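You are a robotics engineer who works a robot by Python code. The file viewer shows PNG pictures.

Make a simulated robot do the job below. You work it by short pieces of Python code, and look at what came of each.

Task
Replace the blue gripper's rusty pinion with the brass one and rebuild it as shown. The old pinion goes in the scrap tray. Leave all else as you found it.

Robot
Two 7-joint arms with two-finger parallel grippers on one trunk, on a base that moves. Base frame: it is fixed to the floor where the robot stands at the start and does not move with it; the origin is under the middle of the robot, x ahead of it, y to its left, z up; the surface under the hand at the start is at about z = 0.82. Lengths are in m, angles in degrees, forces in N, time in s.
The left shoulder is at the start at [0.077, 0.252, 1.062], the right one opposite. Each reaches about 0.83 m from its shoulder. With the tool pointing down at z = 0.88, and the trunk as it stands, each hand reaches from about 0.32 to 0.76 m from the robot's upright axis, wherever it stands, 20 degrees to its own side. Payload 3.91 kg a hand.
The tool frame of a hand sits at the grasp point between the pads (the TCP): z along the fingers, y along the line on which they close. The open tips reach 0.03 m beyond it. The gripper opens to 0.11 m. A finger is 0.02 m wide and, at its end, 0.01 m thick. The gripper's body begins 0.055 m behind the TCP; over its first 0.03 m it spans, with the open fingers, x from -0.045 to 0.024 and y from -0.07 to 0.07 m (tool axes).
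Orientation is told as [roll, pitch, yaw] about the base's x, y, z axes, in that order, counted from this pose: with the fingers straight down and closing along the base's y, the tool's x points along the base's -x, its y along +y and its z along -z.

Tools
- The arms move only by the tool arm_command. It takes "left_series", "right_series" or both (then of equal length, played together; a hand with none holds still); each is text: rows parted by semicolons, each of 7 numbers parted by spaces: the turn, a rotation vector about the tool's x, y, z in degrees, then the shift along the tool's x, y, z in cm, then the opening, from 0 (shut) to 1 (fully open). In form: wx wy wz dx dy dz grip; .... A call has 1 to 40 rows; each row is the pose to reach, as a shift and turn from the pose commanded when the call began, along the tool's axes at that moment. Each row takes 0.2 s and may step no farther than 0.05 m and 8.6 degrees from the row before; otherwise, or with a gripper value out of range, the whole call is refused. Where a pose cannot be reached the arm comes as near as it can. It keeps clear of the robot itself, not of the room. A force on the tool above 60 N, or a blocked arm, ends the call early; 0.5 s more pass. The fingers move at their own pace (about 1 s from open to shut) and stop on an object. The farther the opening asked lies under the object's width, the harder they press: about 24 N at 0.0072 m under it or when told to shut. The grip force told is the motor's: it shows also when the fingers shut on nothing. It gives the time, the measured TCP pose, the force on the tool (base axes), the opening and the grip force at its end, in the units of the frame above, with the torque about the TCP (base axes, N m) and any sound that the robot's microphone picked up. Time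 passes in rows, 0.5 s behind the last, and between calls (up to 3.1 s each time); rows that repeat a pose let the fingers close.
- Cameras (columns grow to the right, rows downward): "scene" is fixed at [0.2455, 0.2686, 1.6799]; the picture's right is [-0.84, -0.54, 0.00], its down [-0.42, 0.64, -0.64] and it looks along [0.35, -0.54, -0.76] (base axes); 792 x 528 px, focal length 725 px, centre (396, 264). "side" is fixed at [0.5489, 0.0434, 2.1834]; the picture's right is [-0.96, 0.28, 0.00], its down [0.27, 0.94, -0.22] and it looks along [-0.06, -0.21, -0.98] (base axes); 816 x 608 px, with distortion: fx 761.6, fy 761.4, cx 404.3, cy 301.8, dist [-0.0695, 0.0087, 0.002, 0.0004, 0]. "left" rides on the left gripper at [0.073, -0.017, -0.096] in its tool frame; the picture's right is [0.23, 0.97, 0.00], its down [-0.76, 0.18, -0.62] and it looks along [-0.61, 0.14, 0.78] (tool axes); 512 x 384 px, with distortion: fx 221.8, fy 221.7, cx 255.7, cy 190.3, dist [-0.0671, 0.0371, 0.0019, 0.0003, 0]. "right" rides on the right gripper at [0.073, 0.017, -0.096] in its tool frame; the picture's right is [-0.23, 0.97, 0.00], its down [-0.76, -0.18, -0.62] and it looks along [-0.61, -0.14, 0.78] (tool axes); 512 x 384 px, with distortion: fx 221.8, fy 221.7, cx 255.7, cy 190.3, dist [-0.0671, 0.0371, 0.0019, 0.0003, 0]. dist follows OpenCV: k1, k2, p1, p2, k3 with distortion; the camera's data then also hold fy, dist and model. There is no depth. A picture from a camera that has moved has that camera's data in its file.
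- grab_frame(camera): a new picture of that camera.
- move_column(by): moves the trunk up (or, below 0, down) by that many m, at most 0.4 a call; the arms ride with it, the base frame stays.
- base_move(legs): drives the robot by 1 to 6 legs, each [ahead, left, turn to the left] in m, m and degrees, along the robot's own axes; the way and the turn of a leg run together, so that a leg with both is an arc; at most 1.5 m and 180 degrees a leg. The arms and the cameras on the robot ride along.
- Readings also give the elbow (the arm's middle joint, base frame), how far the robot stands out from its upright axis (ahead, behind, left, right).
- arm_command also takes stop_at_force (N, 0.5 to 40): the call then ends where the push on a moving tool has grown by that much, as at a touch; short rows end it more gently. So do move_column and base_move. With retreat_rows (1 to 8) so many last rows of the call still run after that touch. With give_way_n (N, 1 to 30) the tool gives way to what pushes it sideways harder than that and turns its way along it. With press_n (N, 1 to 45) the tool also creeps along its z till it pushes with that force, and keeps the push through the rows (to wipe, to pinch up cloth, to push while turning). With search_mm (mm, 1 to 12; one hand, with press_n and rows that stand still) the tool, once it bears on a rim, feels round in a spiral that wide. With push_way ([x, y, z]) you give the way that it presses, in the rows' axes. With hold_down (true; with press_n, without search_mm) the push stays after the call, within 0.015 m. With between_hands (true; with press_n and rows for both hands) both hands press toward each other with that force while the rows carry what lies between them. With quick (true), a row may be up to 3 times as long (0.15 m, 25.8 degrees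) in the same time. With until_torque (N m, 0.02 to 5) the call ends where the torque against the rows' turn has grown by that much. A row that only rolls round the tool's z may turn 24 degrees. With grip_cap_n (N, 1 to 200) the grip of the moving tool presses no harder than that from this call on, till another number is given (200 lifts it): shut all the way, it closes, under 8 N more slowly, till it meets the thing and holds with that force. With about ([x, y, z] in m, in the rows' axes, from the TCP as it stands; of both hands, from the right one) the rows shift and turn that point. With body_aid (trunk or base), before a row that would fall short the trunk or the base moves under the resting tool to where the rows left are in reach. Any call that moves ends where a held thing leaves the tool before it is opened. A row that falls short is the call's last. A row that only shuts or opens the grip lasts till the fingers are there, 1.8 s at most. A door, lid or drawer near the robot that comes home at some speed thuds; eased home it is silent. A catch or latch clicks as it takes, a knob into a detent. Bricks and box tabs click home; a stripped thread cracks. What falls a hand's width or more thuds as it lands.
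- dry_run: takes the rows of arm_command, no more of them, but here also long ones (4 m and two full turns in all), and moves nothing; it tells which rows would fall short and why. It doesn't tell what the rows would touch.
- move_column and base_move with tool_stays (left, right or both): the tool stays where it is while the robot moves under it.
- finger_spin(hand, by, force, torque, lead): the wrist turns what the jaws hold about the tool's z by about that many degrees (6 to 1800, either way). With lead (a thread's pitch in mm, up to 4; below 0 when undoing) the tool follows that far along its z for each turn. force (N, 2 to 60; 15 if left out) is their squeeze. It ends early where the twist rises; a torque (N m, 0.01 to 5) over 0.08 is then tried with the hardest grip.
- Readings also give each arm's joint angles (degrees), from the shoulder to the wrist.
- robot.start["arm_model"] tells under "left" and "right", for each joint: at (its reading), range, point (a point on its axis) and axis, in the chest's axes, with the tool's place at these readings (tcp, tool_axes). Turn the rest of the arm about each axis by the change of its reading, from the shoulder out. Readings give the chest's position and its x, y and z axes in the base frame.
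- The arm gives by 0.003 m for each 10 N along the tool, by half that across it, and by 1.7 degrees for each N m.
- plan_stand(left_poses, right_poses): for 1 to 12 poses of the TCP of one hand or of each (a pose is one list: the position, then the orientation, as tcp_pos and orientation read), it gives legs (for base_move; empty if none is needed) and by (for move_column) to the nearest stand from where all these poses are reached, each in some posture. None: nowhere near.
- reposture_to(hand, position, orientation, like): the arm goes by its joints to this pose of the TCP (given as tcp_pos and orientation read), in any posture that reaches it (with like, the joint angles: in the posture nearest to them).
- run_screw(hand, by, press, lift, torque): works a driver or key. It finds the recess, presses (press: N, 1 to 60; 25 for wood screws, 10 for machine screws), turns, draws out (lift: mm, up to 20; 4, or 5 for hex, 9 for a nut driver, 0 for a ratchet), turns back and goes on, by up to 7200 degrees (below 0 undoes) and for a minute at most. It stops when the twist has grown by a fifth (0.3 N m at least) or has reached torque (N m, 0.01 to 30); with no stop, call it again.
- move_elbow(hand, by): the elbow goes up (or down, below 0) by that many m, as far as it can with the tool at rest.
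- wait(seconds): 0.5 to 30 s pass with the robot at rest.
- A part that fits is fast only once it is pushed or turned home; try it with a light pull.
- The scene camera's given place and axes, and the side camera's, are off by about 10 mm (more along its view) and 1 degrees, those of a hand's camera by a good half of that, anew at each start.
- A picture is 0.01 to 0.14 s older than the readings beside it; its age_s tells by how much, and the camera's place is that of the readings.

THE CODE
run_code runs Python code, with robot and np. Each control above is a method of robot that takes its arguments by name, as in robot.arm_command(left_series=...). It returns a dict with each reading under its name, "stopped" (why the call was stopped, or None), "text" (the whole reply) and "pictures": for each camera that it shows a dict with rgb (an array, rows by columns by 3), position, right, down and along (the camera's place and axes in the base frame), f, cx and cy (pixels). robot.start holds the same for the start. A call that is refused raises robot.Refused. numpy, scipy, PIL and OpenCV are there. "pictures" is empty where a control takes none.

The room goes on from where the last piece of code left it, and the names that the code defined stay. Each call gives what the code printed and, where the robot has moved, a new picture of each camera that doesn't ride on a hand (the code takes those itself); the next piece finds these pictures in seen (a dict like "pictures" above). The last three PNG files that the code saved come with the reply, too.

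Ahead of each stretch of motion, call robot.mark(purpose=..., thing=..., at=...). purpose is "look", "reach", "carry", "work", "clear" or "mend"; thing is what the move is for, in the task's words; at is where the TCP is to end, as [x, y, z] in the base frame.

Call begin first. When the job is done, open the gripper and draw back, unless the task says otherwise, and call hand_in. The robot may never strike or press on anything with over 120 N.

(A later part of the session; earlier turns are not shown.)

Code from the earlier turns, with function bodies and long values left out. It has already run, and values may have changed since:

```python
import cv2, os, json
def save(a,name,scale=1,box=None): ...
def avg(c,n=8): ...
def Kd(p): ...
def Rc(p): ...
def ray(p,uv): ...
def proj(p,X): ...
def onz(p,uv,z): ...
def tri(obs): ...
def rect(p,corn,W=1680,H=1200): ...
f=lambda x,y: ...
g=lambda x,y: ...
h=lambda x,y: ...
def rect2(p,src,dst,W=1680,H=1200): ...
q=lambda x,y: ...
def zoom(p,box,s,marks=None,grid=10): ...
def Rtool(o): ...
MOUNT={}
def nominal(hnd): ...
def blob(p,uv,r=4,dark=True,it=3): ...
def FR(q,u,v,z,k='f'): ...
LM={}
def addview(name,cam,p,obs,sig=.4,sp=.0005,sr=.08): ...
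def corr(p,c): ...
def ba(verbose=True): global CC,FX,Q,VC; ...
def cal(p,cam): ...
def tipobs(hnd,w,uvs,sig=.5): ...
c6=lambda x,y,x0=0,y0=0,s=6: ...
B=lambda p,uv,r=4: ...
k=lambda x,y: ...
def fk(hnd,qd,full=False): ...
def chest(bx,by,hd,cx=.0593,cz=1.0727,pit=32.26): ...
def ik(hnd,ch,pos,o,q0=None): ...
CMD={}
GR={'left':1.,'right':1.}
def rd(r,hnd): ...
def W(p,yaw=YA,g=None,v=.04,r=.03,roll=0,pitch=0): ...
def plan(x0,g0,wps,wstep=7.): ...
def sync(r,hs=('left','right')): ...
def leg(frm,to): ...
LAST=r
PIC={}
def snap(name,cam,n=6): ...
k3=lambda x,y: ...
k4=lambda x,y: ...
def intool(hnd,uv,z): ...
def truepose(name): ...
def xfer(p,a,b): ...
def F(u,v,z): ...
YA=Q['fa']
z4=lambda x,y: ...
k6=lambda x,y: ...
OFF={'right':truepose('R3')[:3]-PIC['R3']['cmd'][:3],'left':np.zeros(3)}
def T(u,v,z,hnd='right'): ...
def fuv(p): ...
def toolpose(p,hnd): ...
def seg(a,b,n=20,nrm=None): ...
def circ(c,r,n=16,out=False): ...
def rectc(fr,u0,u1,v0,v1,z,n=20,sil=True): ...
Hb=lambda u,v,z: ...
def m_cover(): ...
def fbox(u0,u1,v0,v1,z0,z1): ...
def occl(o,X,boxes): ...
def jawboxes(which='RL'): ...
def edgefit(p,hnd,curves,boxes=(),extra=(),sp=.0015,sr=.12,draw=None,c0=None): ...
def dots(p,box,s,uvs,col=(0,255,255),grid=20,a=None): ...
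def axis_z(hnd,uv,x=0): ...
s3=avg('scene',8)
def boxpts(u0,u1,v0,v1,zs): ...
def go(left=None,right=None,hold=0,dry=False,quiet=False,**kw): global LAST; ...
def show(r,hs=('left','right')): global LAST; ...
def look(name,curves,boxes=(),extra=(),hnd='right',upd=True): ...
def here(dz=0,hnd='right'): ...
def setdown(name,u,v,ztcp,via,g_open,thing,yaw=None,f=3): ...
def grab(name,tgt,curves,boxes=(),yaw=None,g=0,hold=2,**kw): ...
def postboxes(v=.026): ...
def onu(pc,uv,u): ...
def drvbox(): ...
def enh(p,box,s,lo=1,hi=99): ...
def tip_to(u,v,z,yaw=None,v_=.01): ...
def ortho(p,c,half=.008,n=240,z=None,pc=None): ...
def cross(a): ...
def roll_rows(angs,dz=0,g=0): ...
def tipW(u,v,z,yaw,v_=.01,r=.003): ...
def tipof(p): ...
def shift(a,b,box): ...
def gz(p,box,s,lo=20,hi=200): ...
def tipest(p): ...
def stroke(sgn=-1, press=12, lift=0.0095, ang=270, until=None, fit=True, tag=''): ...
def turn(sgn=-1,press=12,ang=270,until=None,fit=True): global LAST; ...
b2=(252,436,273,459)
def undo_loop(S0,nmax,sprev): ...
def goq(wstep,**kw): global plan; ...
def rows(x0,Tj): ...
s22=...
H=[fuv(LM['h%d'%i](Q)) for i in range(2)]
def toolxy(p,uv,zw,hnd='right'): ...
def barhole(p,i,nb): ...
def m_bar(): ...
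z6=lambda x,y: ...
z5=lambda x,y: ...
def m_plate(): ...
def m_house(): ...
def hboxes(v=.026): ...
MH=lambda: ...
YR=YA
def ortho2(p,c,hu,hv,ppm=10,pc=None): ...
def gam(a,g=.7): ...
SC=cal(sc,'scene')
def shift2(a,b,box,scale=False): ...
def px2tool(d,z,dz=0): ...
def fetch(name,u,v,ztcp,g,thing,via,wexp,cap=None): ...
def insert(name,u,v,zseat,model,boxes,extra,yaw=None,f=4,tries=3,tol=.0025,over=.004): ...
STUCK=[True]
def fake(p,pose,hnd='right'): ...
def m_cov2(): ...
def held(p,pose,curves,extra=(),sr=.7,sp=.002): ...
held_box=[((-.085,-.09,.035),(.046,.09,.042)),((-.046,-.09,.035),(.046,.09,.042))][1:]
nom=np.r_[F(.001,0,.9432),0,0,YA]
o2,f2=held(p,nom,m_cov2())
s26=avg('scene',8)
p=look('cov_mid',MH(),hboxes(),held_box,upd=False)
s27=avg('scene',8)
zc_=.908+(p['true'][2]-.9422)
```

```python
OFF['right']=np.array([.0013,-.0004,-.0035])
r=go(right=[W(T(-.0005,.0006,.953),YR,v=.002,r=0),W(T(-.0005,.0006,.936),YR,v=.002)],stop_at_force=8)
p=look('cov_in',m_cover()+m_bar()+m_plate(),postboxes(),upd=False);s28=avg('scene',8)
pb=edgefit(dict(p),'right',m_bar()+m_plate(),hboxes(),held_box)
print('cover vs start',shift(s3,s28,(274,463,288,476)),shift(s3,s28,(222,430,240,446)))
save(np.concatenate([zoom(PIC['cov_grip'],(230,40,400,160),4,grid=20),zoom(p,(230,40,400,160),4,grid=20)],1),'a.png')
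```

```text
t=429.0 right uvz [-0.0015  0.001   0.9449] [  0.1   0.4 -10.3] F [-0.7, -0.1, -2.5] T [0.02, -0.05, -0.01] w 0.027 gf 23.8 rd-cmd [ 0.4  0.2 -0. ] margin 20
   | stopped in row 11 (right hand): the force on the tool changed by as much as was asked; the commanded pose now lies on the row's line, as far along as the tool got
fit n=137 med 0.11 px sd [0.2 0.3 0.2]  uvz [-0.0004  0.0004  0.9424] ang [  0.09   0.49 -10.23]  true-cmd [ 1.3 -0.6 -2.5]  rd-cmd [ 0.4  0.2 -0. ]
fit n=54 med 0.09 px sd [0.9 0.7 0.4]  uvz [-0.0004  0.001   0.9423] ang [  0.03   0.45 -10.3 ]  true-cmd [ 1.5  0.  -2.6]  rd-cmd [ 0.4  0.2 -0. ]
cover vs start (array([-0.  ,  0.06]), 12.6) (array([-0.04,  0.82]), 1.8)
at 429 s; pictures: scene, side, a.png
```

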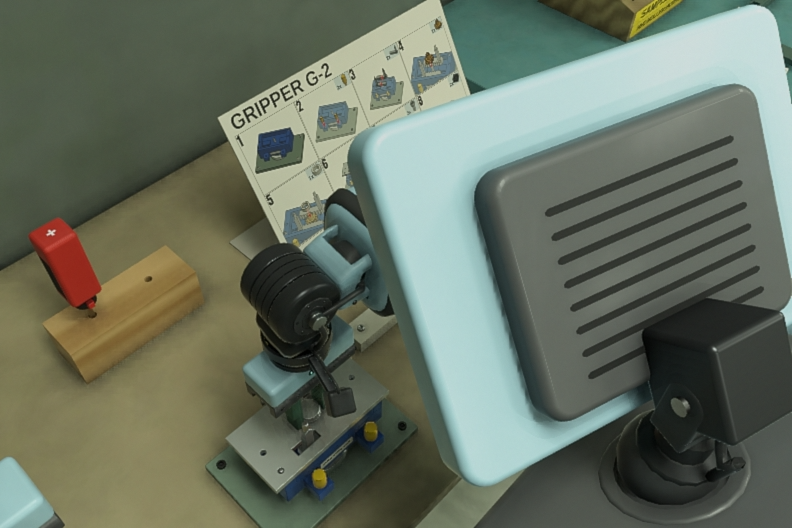

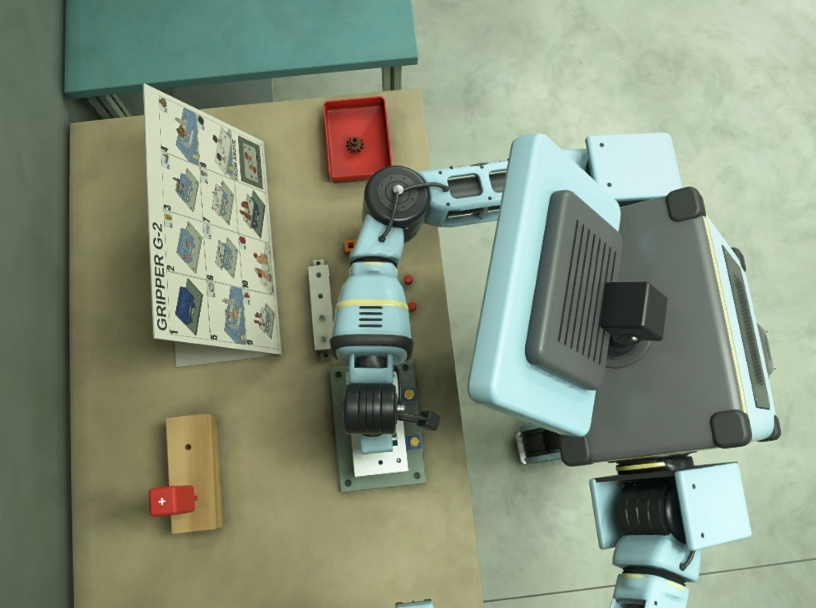

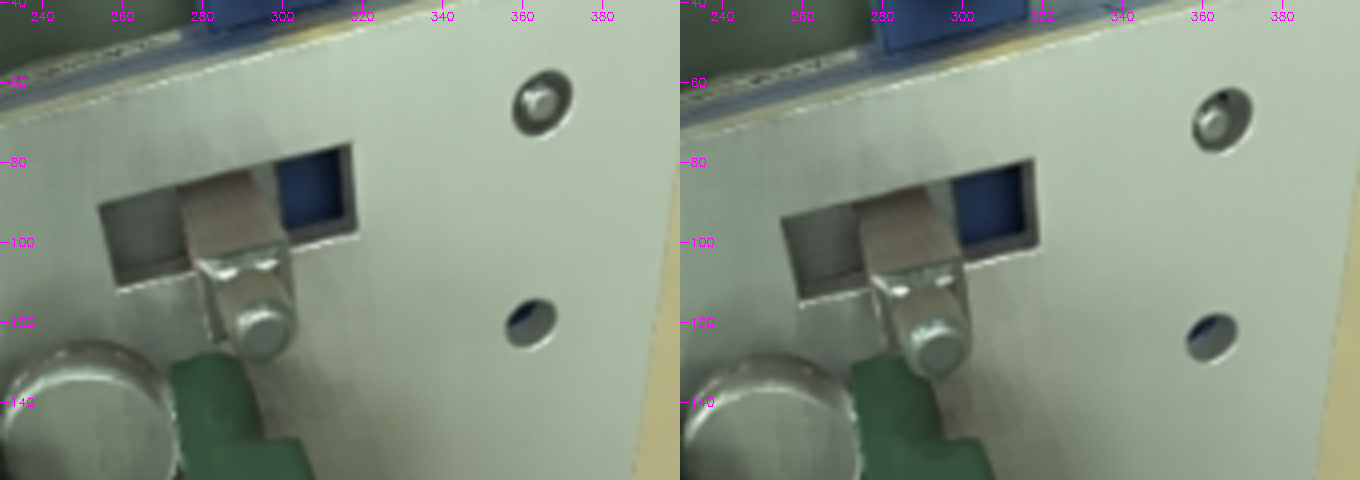

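```python
def dF(du,dv,dz=0): return F(du,dv,dz)-F(0,0,0)
def coveroff(s):
    o=[]
    for box,c in[((222,430,240,446),LM['coverFL'](Q)),((376,383,394,398),LM['coverNR'](Q))]:
        d,_=shift(s3,s,box);uv=proj(SC,c);o.append(np.round((fuv(onz(SC,uv+d,.908))-fuv(c))[:2]*1e3,2))
    return o
print(coveroff(s28))
r=go(right=[W(here(.0002)+dF(.0006,-.0007),YR,v=.0005)])
s29=avg('scene',8);print(coveroff(s29))
p=snap('cov_in2','right')
save(np.concatenate([zoom(PIC[n],(330,45,400,140),6,grid=20) for n in('cov_grip','cov_in2')],1),'a.png')
```

```text
[array([-0.78,  0.65]), array([-3.21,  3.14])]
t=429.5 right uvz [-0.0015  0.001   0.945 ] [  0.1   0.4 -10.3] F [0.1, -0.3, -3.0] T [-0.02, 0.03, -0.02] w 0.027 gf 23.7 rd-cmd [-0.1  1.  -0.1] margin 20
[array([-0.92,  0.7 ]), array([-0.82,  0.84])]
at 430 s; pictures: scene, side, a.png
```

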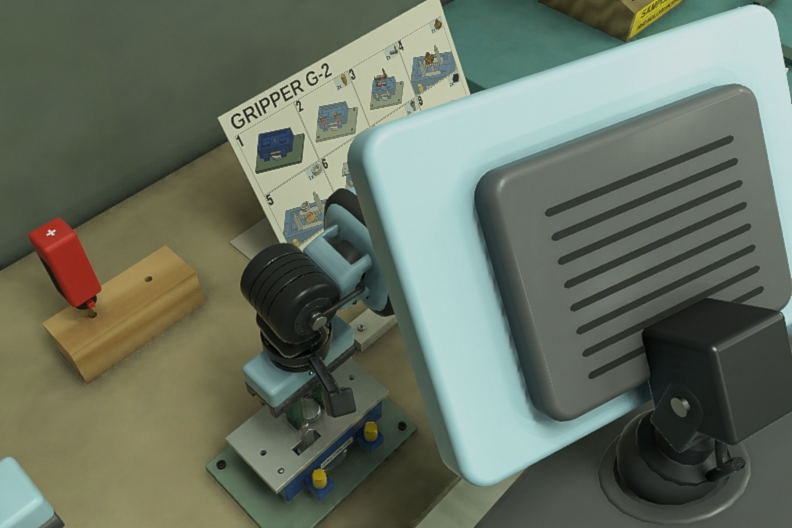

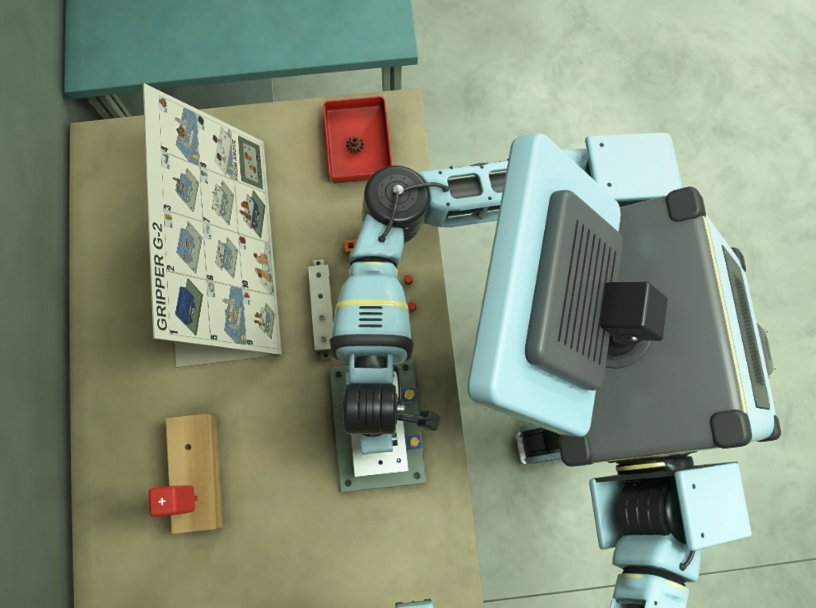

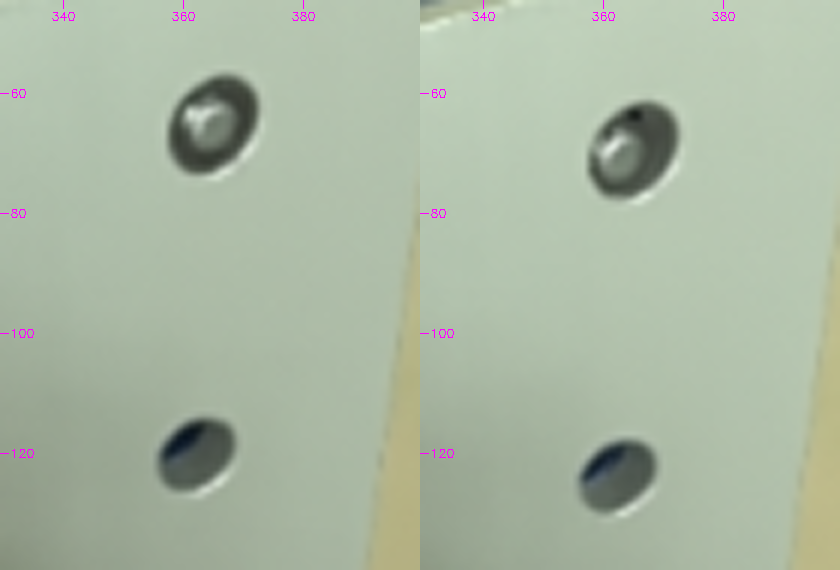

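```python
r=go(right=[W(here(.0001)+dF(.0005,-.0007),YR,v=.0005)],hold=1)
s29=avg('scene',8);print(coveroff(s29))
p=snap('cov_in3','right')
save(np.concatenate([zoom(PIC[n],(330,45,400,140),6,grid=20) for n in('cov_in2','cov_in3')],1),'a.png')
```

```text
t=430.2 right uvz [0.0008 0.0011 0.9447] [  0.1   0.4 -10.3] F [-0.1, -0.1, -2.7] T [-0.04, 0.01, 0.03] w 0.027 gf 23.8 rd-cmd [ 1.8  1.4 -0.5] margin 20
[array([ 0.04, -0.04]), array([-1.45,  1.56])]
at 430 s; pictures: scene, side, a.png
```

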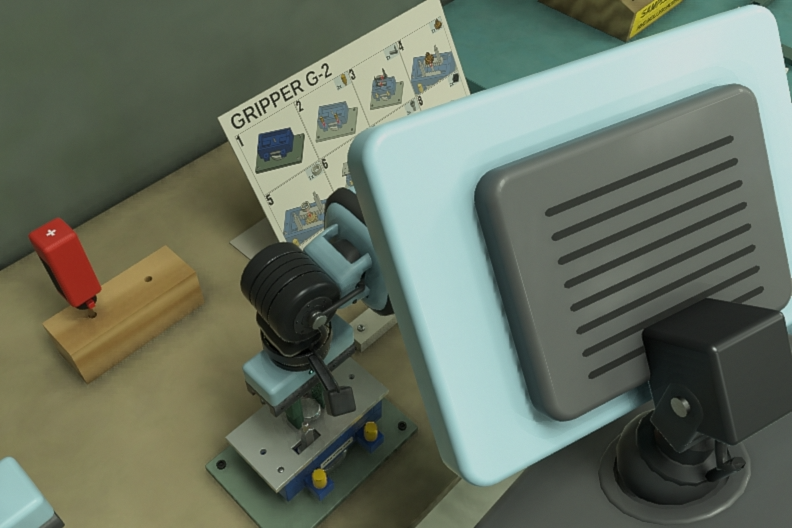

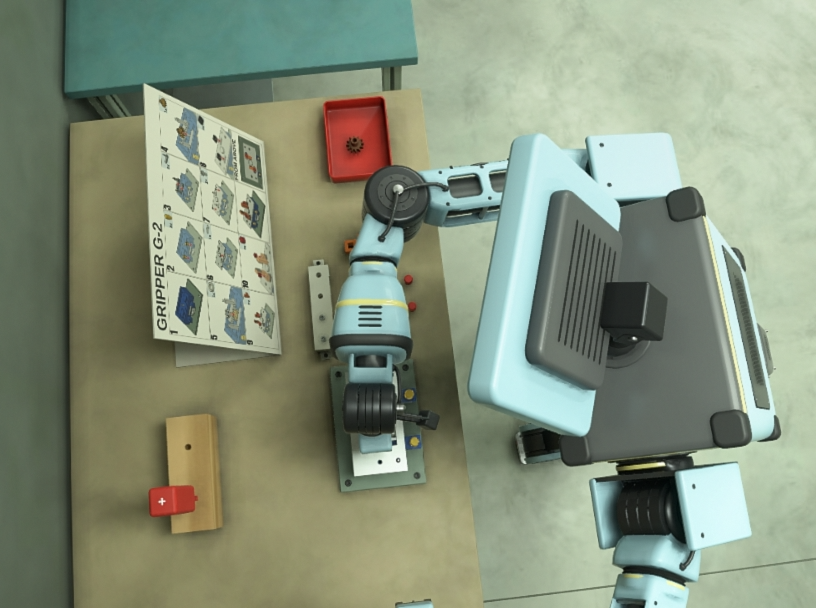

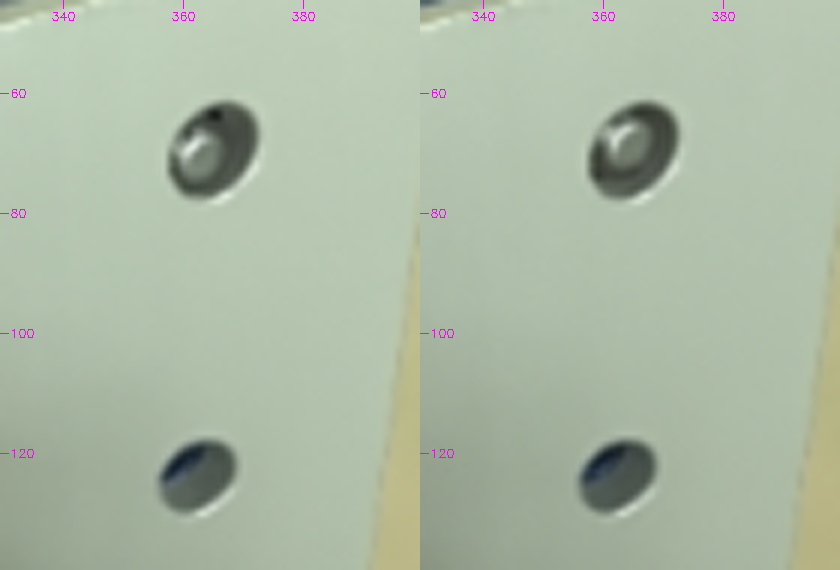

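```python
robot.mark(purpose='clear',thing='cover',at=F(0,0,1.0).tolist())
r=go(right=[W(here(-.0005),YR,.36)],hold=1,quiet=True)
OFF['right']=np.array([.0013,.0002,-.003]);CMD['right'][3:5]+=[.05,.3]
robot.mark(purpose='reach',thing='cover screw',at=F(*H[0][:2],.868).tolist())
r=go(right=[W(here(.065),YR,r=.02),W(T(.04,-.09,1.005),YR,.22,r=.04),W(T(*H[0][:2],.96),YR,.2,r=.03),W(T(*H[0][:2],.878),YR,v=.02)])
p=look('scL_pre2',m_cover()+m_bar()+m_plate(),postboxes());s30=avg('scene',8);print(coveroff(s30))
def headc(p,c,z):
    a=ortho(p,np.r_[c[:2],z],.009,270);return cross(a)
save(np.concatenate([headc(p,F(*H[0]),.8395),headc(PIC['scL_left'],F(*H[0]),.8395) if 'cal' in PIC['scL_left'] else headc(p,F(*H[1]),.8395)],1),'a.png')
```

```text
t=434.0 right uvz [ 0.0809 -0.1595  0.8802] [  0.3  -0.1 -10.4] F [0.7, -1.1, 0.0] T [-0.03, 0.01, 0.0] w 0.0226 gf 0.1 rd-cmd [ 2.1  0.8 -0.8] margin 24
fit n=51 med 0.10 px sd [0.4 0.4 0.4]  uvz [ 0.0811 -0.1599  0.8777] ang [  0.26  -0.13 -10.14]  true-cmd [ 2.3  0.4 -3.3]  rd-cmd [ 2.1  0.8 -0.8]
[array([ 0.25, -0.16]), array([ 70.08, -71.05])]
at 434 s; pictures: scene, side, a.png
```

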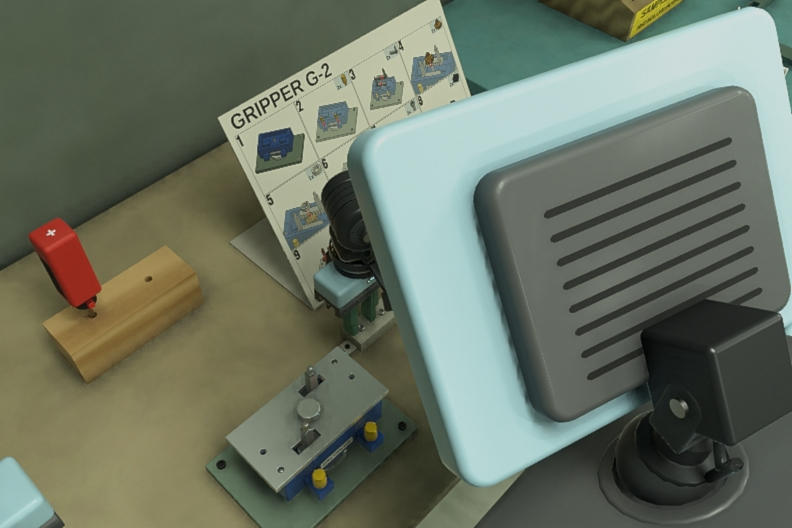

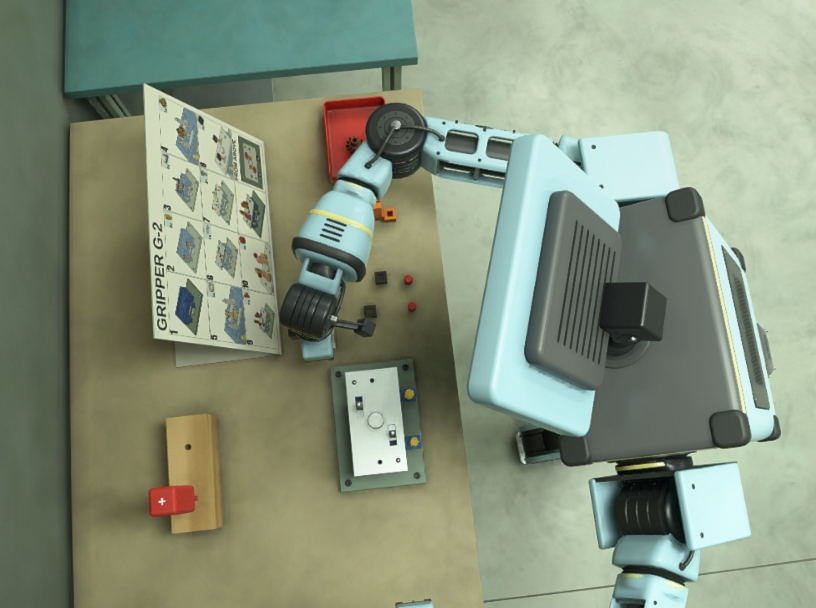

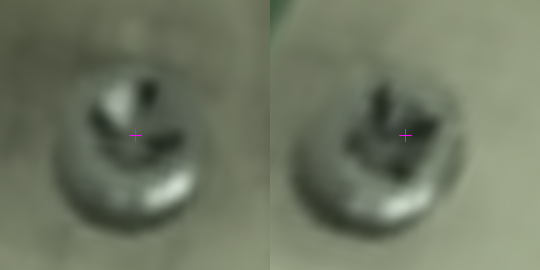

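```python
SCB=[((-.007,-.007,.02),(.007,.007,.046))]
def take_screw(name,i):
    r=go(right=[W(T(H[i][0]+.0001,H[i][1],.874),YR,v=.003,r=0),W(T(H[i][0]+.0001,H[i][1],.865),YR,v=.0015)],stop_at_force=2.5,quiet=True)
    r=go(right=[W(here(.0002),YR,0)],hold=2)
    assert .008<r['right_grip_width']<.011
    return look(name+'_grip2',m_cover()+m_bar()+m_plate(),postboxes(),SCB,upd=False)
pg=take_screw('scL',0)
OFF['right']=pg['true'][:3]-pg['cmd'][:3]
robot.mark(purpose='carry',thing='cover screw',at=F(0,.0676,.945).tolist())
r=go(right=[W(here(.02),YR,v=.008,r=0),W(here(.10),YR,r=.03),W(T(.05,-.09,1.015),YR,r=.04),W(T(0,.0676,1.015),YR,r=.025),W(T(0,.0676,.958),YR,v=.02)])
p=look('scL_up2',m_cov2()+m_bar()+m_plate(),postboxes(),SCB)
save(np.concatenate([gam(zoom(PIC[n],(230,120,275,170),10,grid=5)) for n in('scL_up','scL_grip2','scL_up2')],1),'a.png')
m=corr(MOUNT['right'],CC['right']);print(proj(m,[[0,0,z] for z in(.0284,.0328,.0445)]),proj(p['cal'],F(0,.0676,.908)))
```

```text
t=437.1 right uvz [ 0.0787 -0.1611  0.8688] [  0.3  -0.1 -10.4] F [-0.38, -0.37, 0.35] T [-0.02, 0.01, -0.02] w 0.0096 gf 23.5 rd-cmd [ 0.6 -0.1 -0.1] margin 25
fit n=49 med 0.10 px sd [0.4 0.3 0.4]  uvz [ 0.0791 -0.1606  0.8683] ang [  0.22  -0.2  -10.16]  true-cmd [ 1.   0.3 -0.6]  rd-cmd [ 0.6 -0.1 -0.1]
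t=440.6 right uvz [-0.0018  0.067   0.962 ] [  0.3  -0.1 -10.4] F [-0.7, 0.4, 0.1] T [0.0, -0.03, -0.05] w 0.0096 gf 23.7 rd-cmd [-0.9  0.   3.4] margin 14
fit n=155 med 0.20 px sd [0.2 0.4 0.3]  uvz [-0.0026  0.0671  0.9594] ang [  0.29  -0.37 -10.17]  true-cmd [-1.6  0.3  0.8]  rd-cmd [-0.9  0.   3.4]
[[252.5881 150.8071]
 [252.6385 147.3901]
 [252.7614 139.1012]] [253.9476 137.6275]
at 441 s; pictures: scene, side, a.png
```

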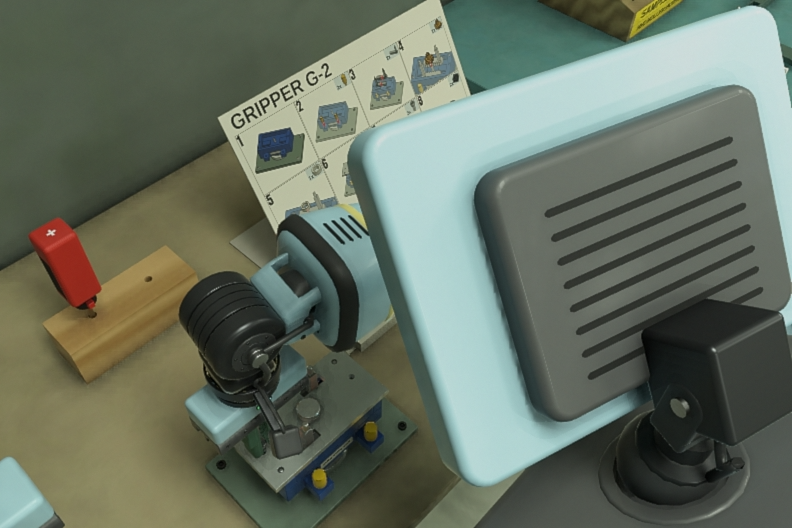

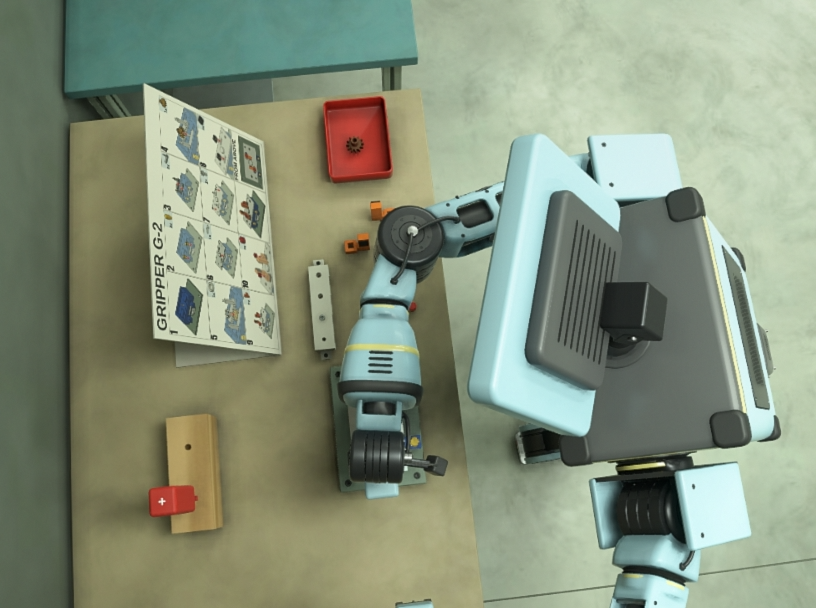

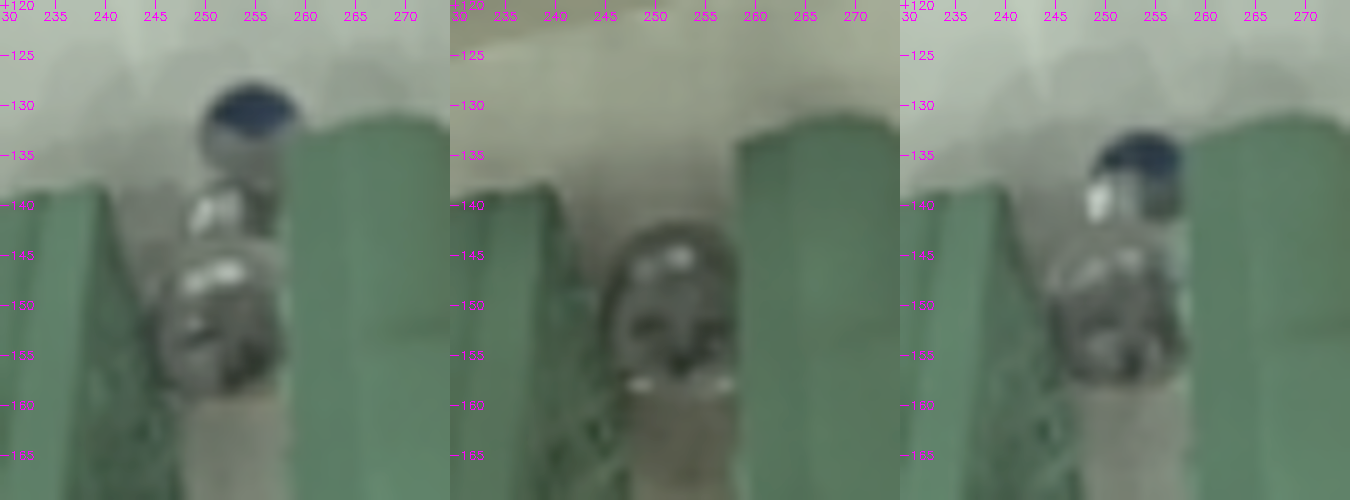

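```python
robot.mark(purpose='work',thing='cover screw',at=F(0,.0676,.945).tolist())
STUCK[0]=False
p=insert('scL2',-.0013,.0674,.9455,m_cov2()+m_bar()+m_plate(),postboxes(),SCB,f=2.5,tries=2,tol=.002,over=.003)
save(gam(zoom(p,(230,120,275,170),10,grid=5)),'a.png')
print([l for l in LAST['text'].split('\n') if 'allow' in l])
```

```text
t=442.9 right uvz [-0.0009  0.0676  0.9486] [  0.3  -0.1 -10.4] F [0.1, 1.3, 0.4] T [-0.04, 0.05, 0.01] w 0.0096 gf 24.1 rd-cmd [-1.2  0.5  0. ] margin 14
   | stopped in row 9 (right hand): the force on the tool changed by as much as was asked; the commanded pose now lies on the row's line, as far along as the tool got
fit n=136 med 0.19 px sd [0.2 0.3 0.3]  uvz [-0.0005  0.0678  0.9461] ang [  0.2  -0.2 -10.2]  true-cmd [-0.7  0.6 -2.5]  rd-cmd [-1.2  0.5  0. ]
["right joints allow a turn about the tool's z of: [270.0, -70.0]"]
at 443 s; pictures: scene, side, a.png
```

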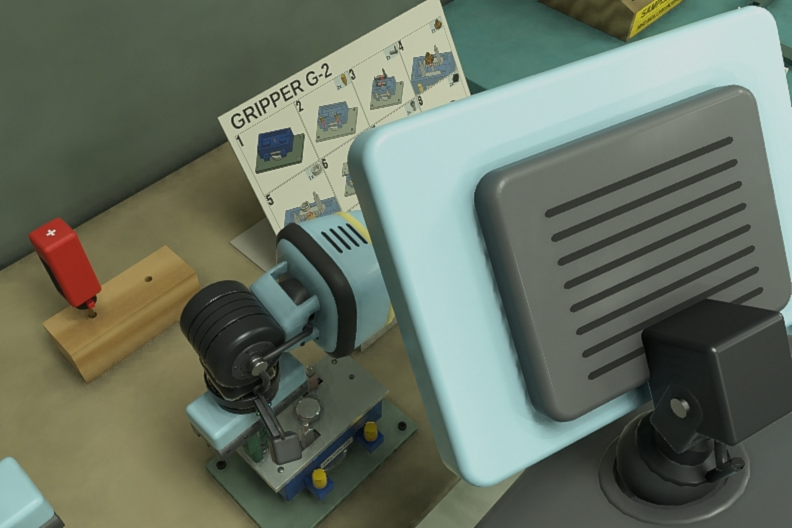

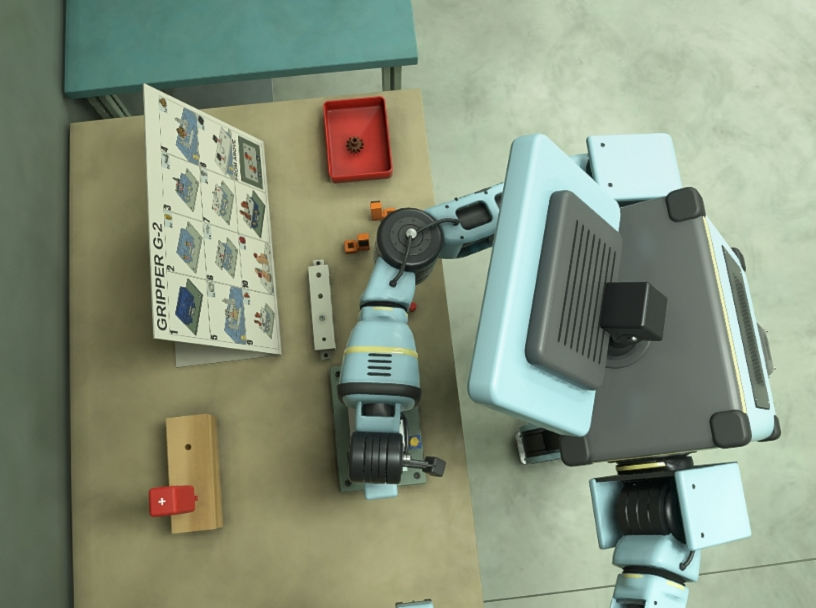

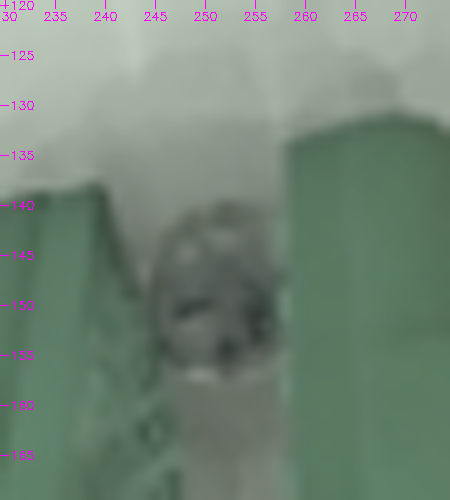

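```python
s31=avg('scene',6)
r=robot.finger_spin(hand='right',by=720,force=12,lead=.8);sync(r,['right']);show(r,['right']);print(r['right_joint angles'])
GR['right']=r['right_grip_width']/.11
p=look('scL_spin',m_cov2()+m_bar()+m_plate(),postboxes())
save(np.concatenate([gam(zoom(p,(220,115,290,175),8,grid=5)),cv2.resize(gam(headc(p,F(0,.0676,0),.9145)),(480,480))],1),'a.png')
print(proj(p['cal'],[F(0,.0676,z) for z in(.9125,.9145,.917)]))
```

```text
t=477.6 right uvz [-0.0019  0.0669  0.9453] [ -0.1   0.3 169.3] F [0.08, 0.07, -0.38] T [0.03, -0.04, 0.0] w 0.0184 gf 0.0 rd-cmd [0. 0. 0.] margin 14
   | fingers rolled: 720.0
   | strokes: 5
[129.2, -9.5, -86.8, 71.6, -84.0, 94.0, 82.2]
fit n=64 med 0.23 px sd [0.3 0.4 0.3]  uvz [0.0007 0.067  0.9439] ang [ -0.15   0.32 169.38]  true-cmd [ 2.5 -0.3 -1.4]  rd-cmd [0. 0. 0.]
[[252.1401 149.8765]
 [252.0992 151.4299]
 [252.0467 153.4242]]
at 478 s; pictures: scene, side, a.png
```

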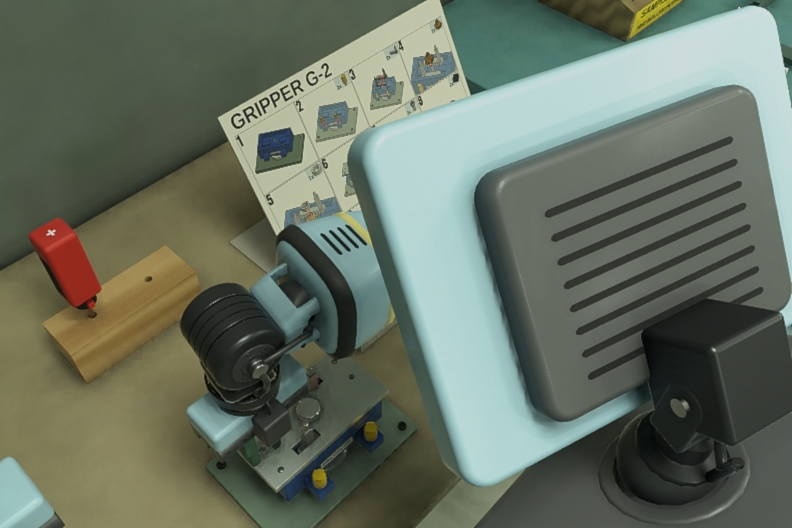

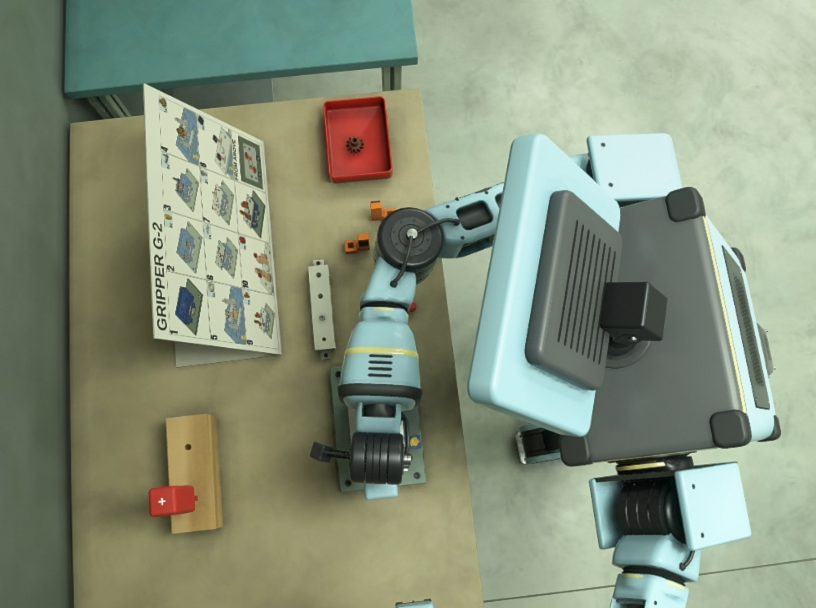

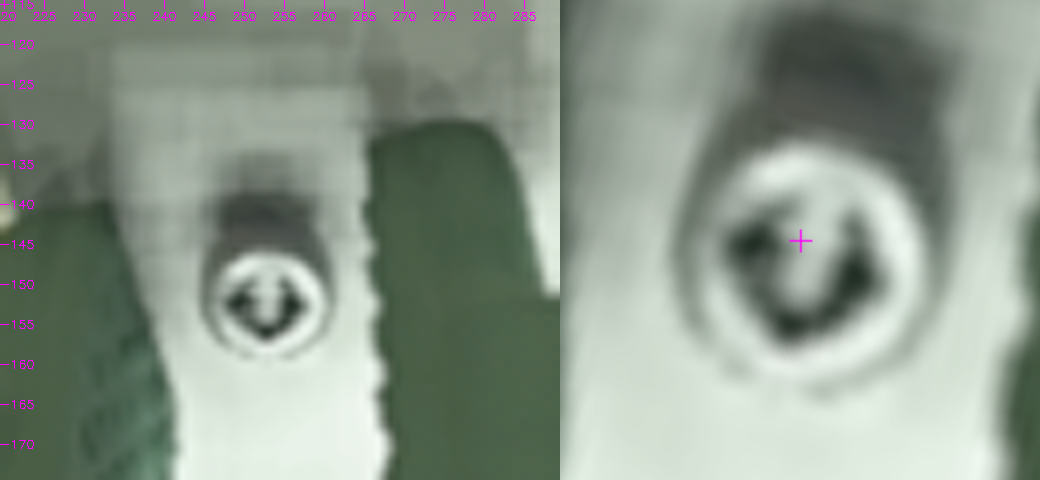

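```python
r=robot.finger_spin(hand='right',by=1500,force=15,lead=.8);sync(r,['right']);show(r,['right']);print(r['right_joint angles'])
GR['right']=r['right_grip_width']/.11
p=look('scL_spin2',m_cov2()+m_bar()+m_plate(),postboxes())
save(np.concatenate([gam(zoom(p,(220,115,290,175),8,grid=5)),cv2.resize(gam(headc(p,F(0,.0676,0),.9126)),(480,480))],1),'a.png')
print(proj(p['cal'],[F(0,.0676,z) for z in(.9125,.9145,.917)]))
```

```text
t=538.5 right uvz [-0.0013  0.0675  0.9432] [-0.1  0.5 98.2] F [-0.15, -0.12, -0.1] T [0.03, 0.01, 0.01] w 0.0179 gf 0.2 rd-cmd [0. 0. 0.] margin 13
   | fingers rolled: 1150.0
   | strokes: 7
[127.8, -9.8, -85.6, 71.4, -85.9, 95.5, 153.4]
fit n=55 med 0.16 px sd [0.3 0.3 0.2]  uvz [0.0001 0.0654 0.941 ] ang [-0.05  0.44 98.37]  true-cmd [ 1.  -2.3 -2.2]  rd-cmd [0. 0. 0.]
[[252.6289 154.2588]
 [252.5969 155.8739]
 [252.5558 157.9479]]
at 539 s; pictures: scene, side, a.png
```

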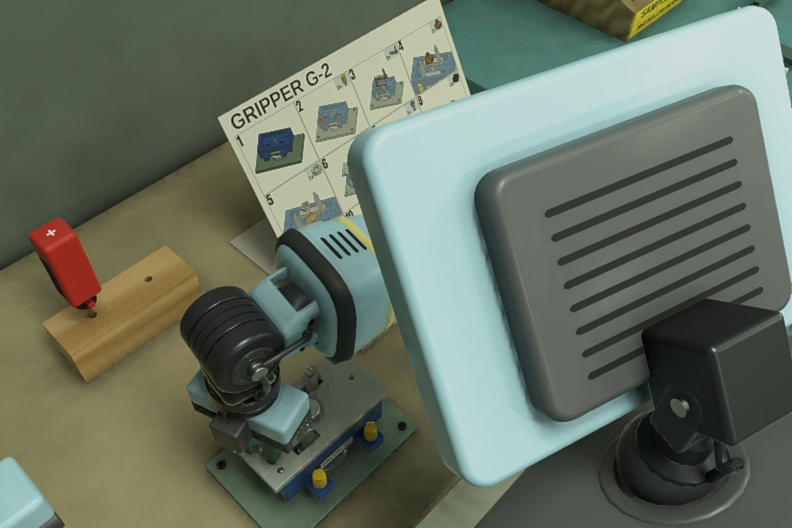

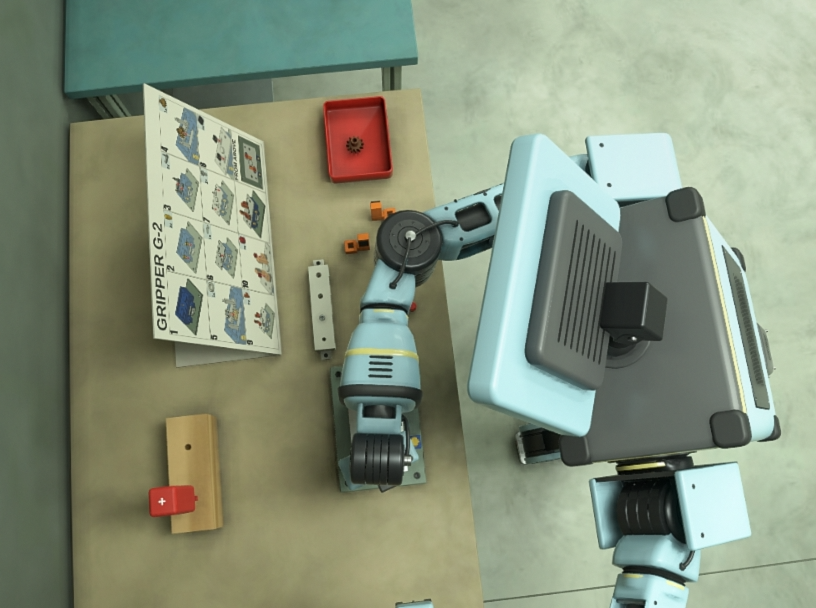

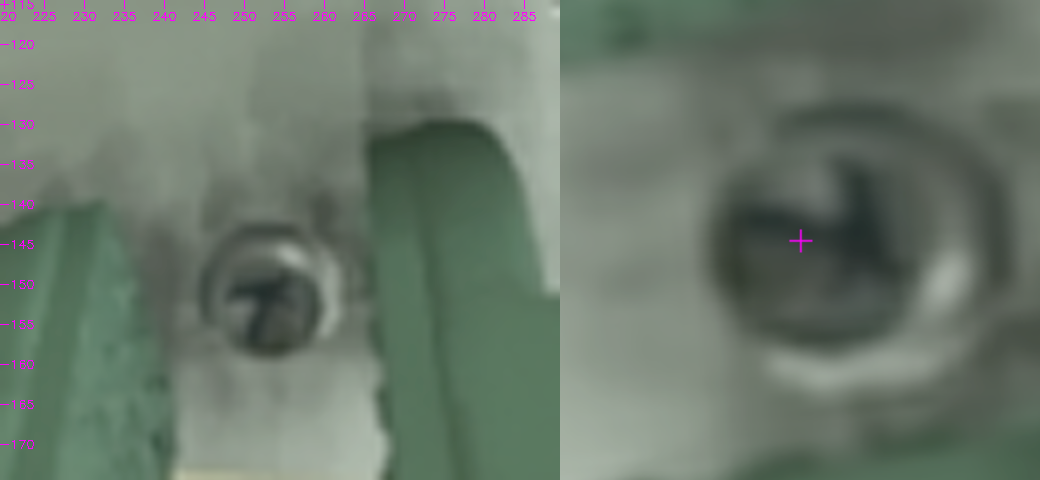

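```python
CMD['right'][5]-=360
OFF['right']=np.array([.0012,-.0005,-.0022])
robot.mark(purpose='reach',thing='cover screw',at=F(*H[1][:2],.868).tolist())
y0=CMD['right'][5]
wr=[W(here(.07),y0+25,.18,v=.02,r=.02),W(T(.05,-.12,1.015),-60,.2,v=.025,r=.04),W(T(*H[1][:2],.96),YR,.2,v=.025,r=.02),W(T(*H[1][:2],.878),YR,v=.02)]
assert 'every row' in goq(18,right=wr,dry=True)
r=goq(18,right=wr)
p=look('scR_pre2',m_cover()+m_bar()+m_plate(),postboxes());s32=avg('scene',12);print(coveroff(s32))
print('left screw vs start',shift(s3,s32,(257,448,270,459)),'vs loose',shift(s22,s32,(256,446,270,458)))
save(np.concatenate([cv2.resize(headc(p,F(*H[1]),.84),(322,322))]+[gz(s,b2,14) for s in(s3,s22,s32)],1),'a.png')
```

```text
23 rows: every row is in reach
t=543.5 right uvz [ 0.0798 -0.2013  0.8777] [  0.3   0.1 -10.1] F [-0.2, 0.7, -0.2] T [-0.01, 0.0, 0.01] w 0.0214 gf 0.1 rd-cmd [ 0.6 -1.5 -2.5] margin 24
fit n=45 med 0.11 px sd [0.4 0.3 0.2]  uvz [ 0.0798 -0.2014  0.877 ] ang [  0.16   0.02 -10.03]  true-cmd [ 0.6 -1.6 -3.2]  rd-cmd [ 0.6 -1.5 -2.5]
[array([0.33, 0.55]), array([ 66.28, -68.07])]
left screw vs start (array([ 0.  , -0.01]), 7.4) vs loose (array([ 0., -0.]), 18.4)
at 544 s; pictures: scene, side, a.png
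```

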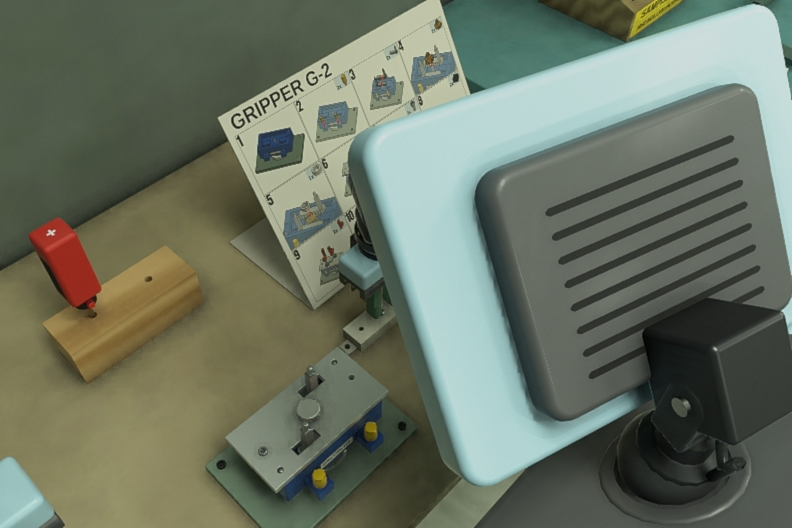

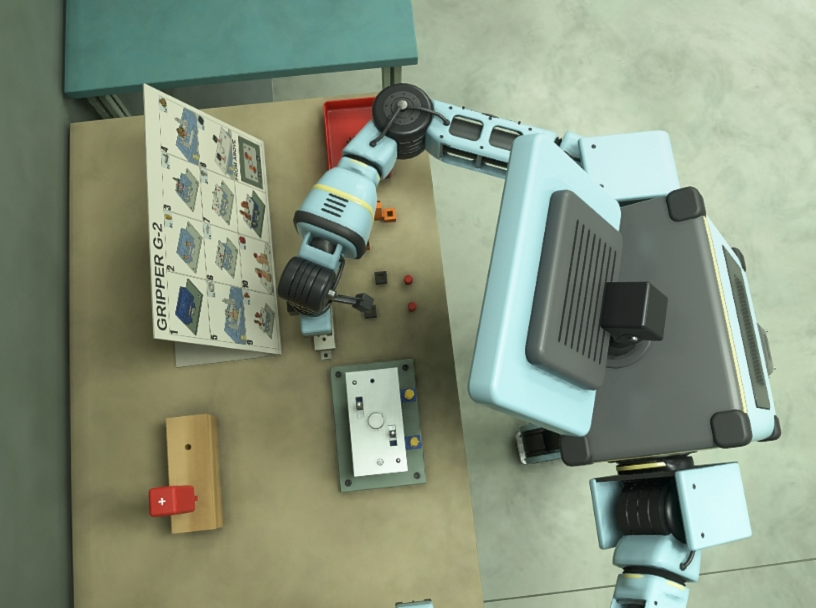

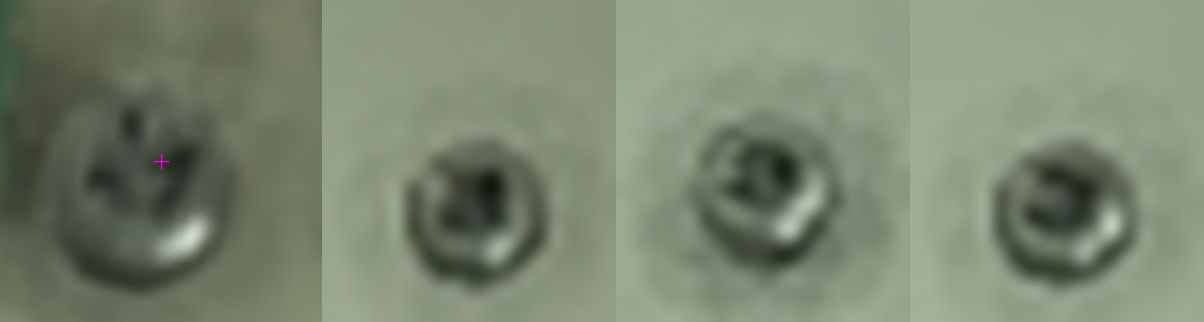

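```python
H[1]=H[1]+[-.0003,.0008,0]
pg=take_screw('scR',1)
off_in=Rtool(pg['true'][3:]).T@(F(H[1][0]-.0001,H[1][1],.838)-pg['true'][:3]);print('screw in tool',off_in)
OFF['right']=pg['true'][:3]-pg['cmd'][:3]+[-.001,0,0]
robot.mark(purpose='carry',thing='cover screw',at=F(0,-.0676,.945).tolist())
r=go(right=[W(here(.02),YR,v=.008,r=0),W(here(.10),YR,r=.04),W(T(0,-.0676,.985),YR,r=.015),W(T(0,-.0676,.957),YR,v=.015)])
p=look('scR_up2',m_cov2()+m_bar()+m_plate(),postboxes(),SCB)
save(np.concatenate([gam(zoom(PIC[n],(230,120,275,170),10,grid=5)) for n in('scL_up2','scR_grip2','scR_up2')],1),'a.png')
print(proj(p['cal'],F(0,-.0676,.908)))
```

```text
t=546.7 right uvz [ 0.0792 -0.1985  0.8705] [  0.3   0.  -10.1] F [-0.08, -0.32, 1.02] T [-0.02, -0.03, -0.01] w 0.0098 gf 23.9 rd-cmd [ 0.  -0.5  0.1] margin 25
fit n=57 med 0.20 px sd [0.4 0.3 0.2]  uvz [ 0.0798 -0.1988  0.8686] ang [  0.25   0.06 -10.02]  true-cmd [ 0.7 -1.  -1.8]  rd-cmd [ 0.  -0.5  0.1]
screw in tool [ 0.0001 -0.0007  0.0306]
t=549.2 right uvz [ 0.0001 -0.0653  0.9583] [  0.    0.2 -10.1] F [-1.1, 0.4, 0.2] T [0.01, -0.01, -0.04] w 0.0098 gf 24.1 rd-cmd [ 0.2  1.3 -0.5] margin 18
fit n=111 med 0.20 px sd [0.3 0.4 0.2]  uvz [ 0.0002 -0.0661  0.9556] ang [ -0.02   0.12 -10.04]  true-cmd [ 0.1  0.5 -3.3]  rd-cmd [ 0.2  1.3 -0.5]
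[250.658 137.432]
at 549 s; pictures: scene, side, a.png
```

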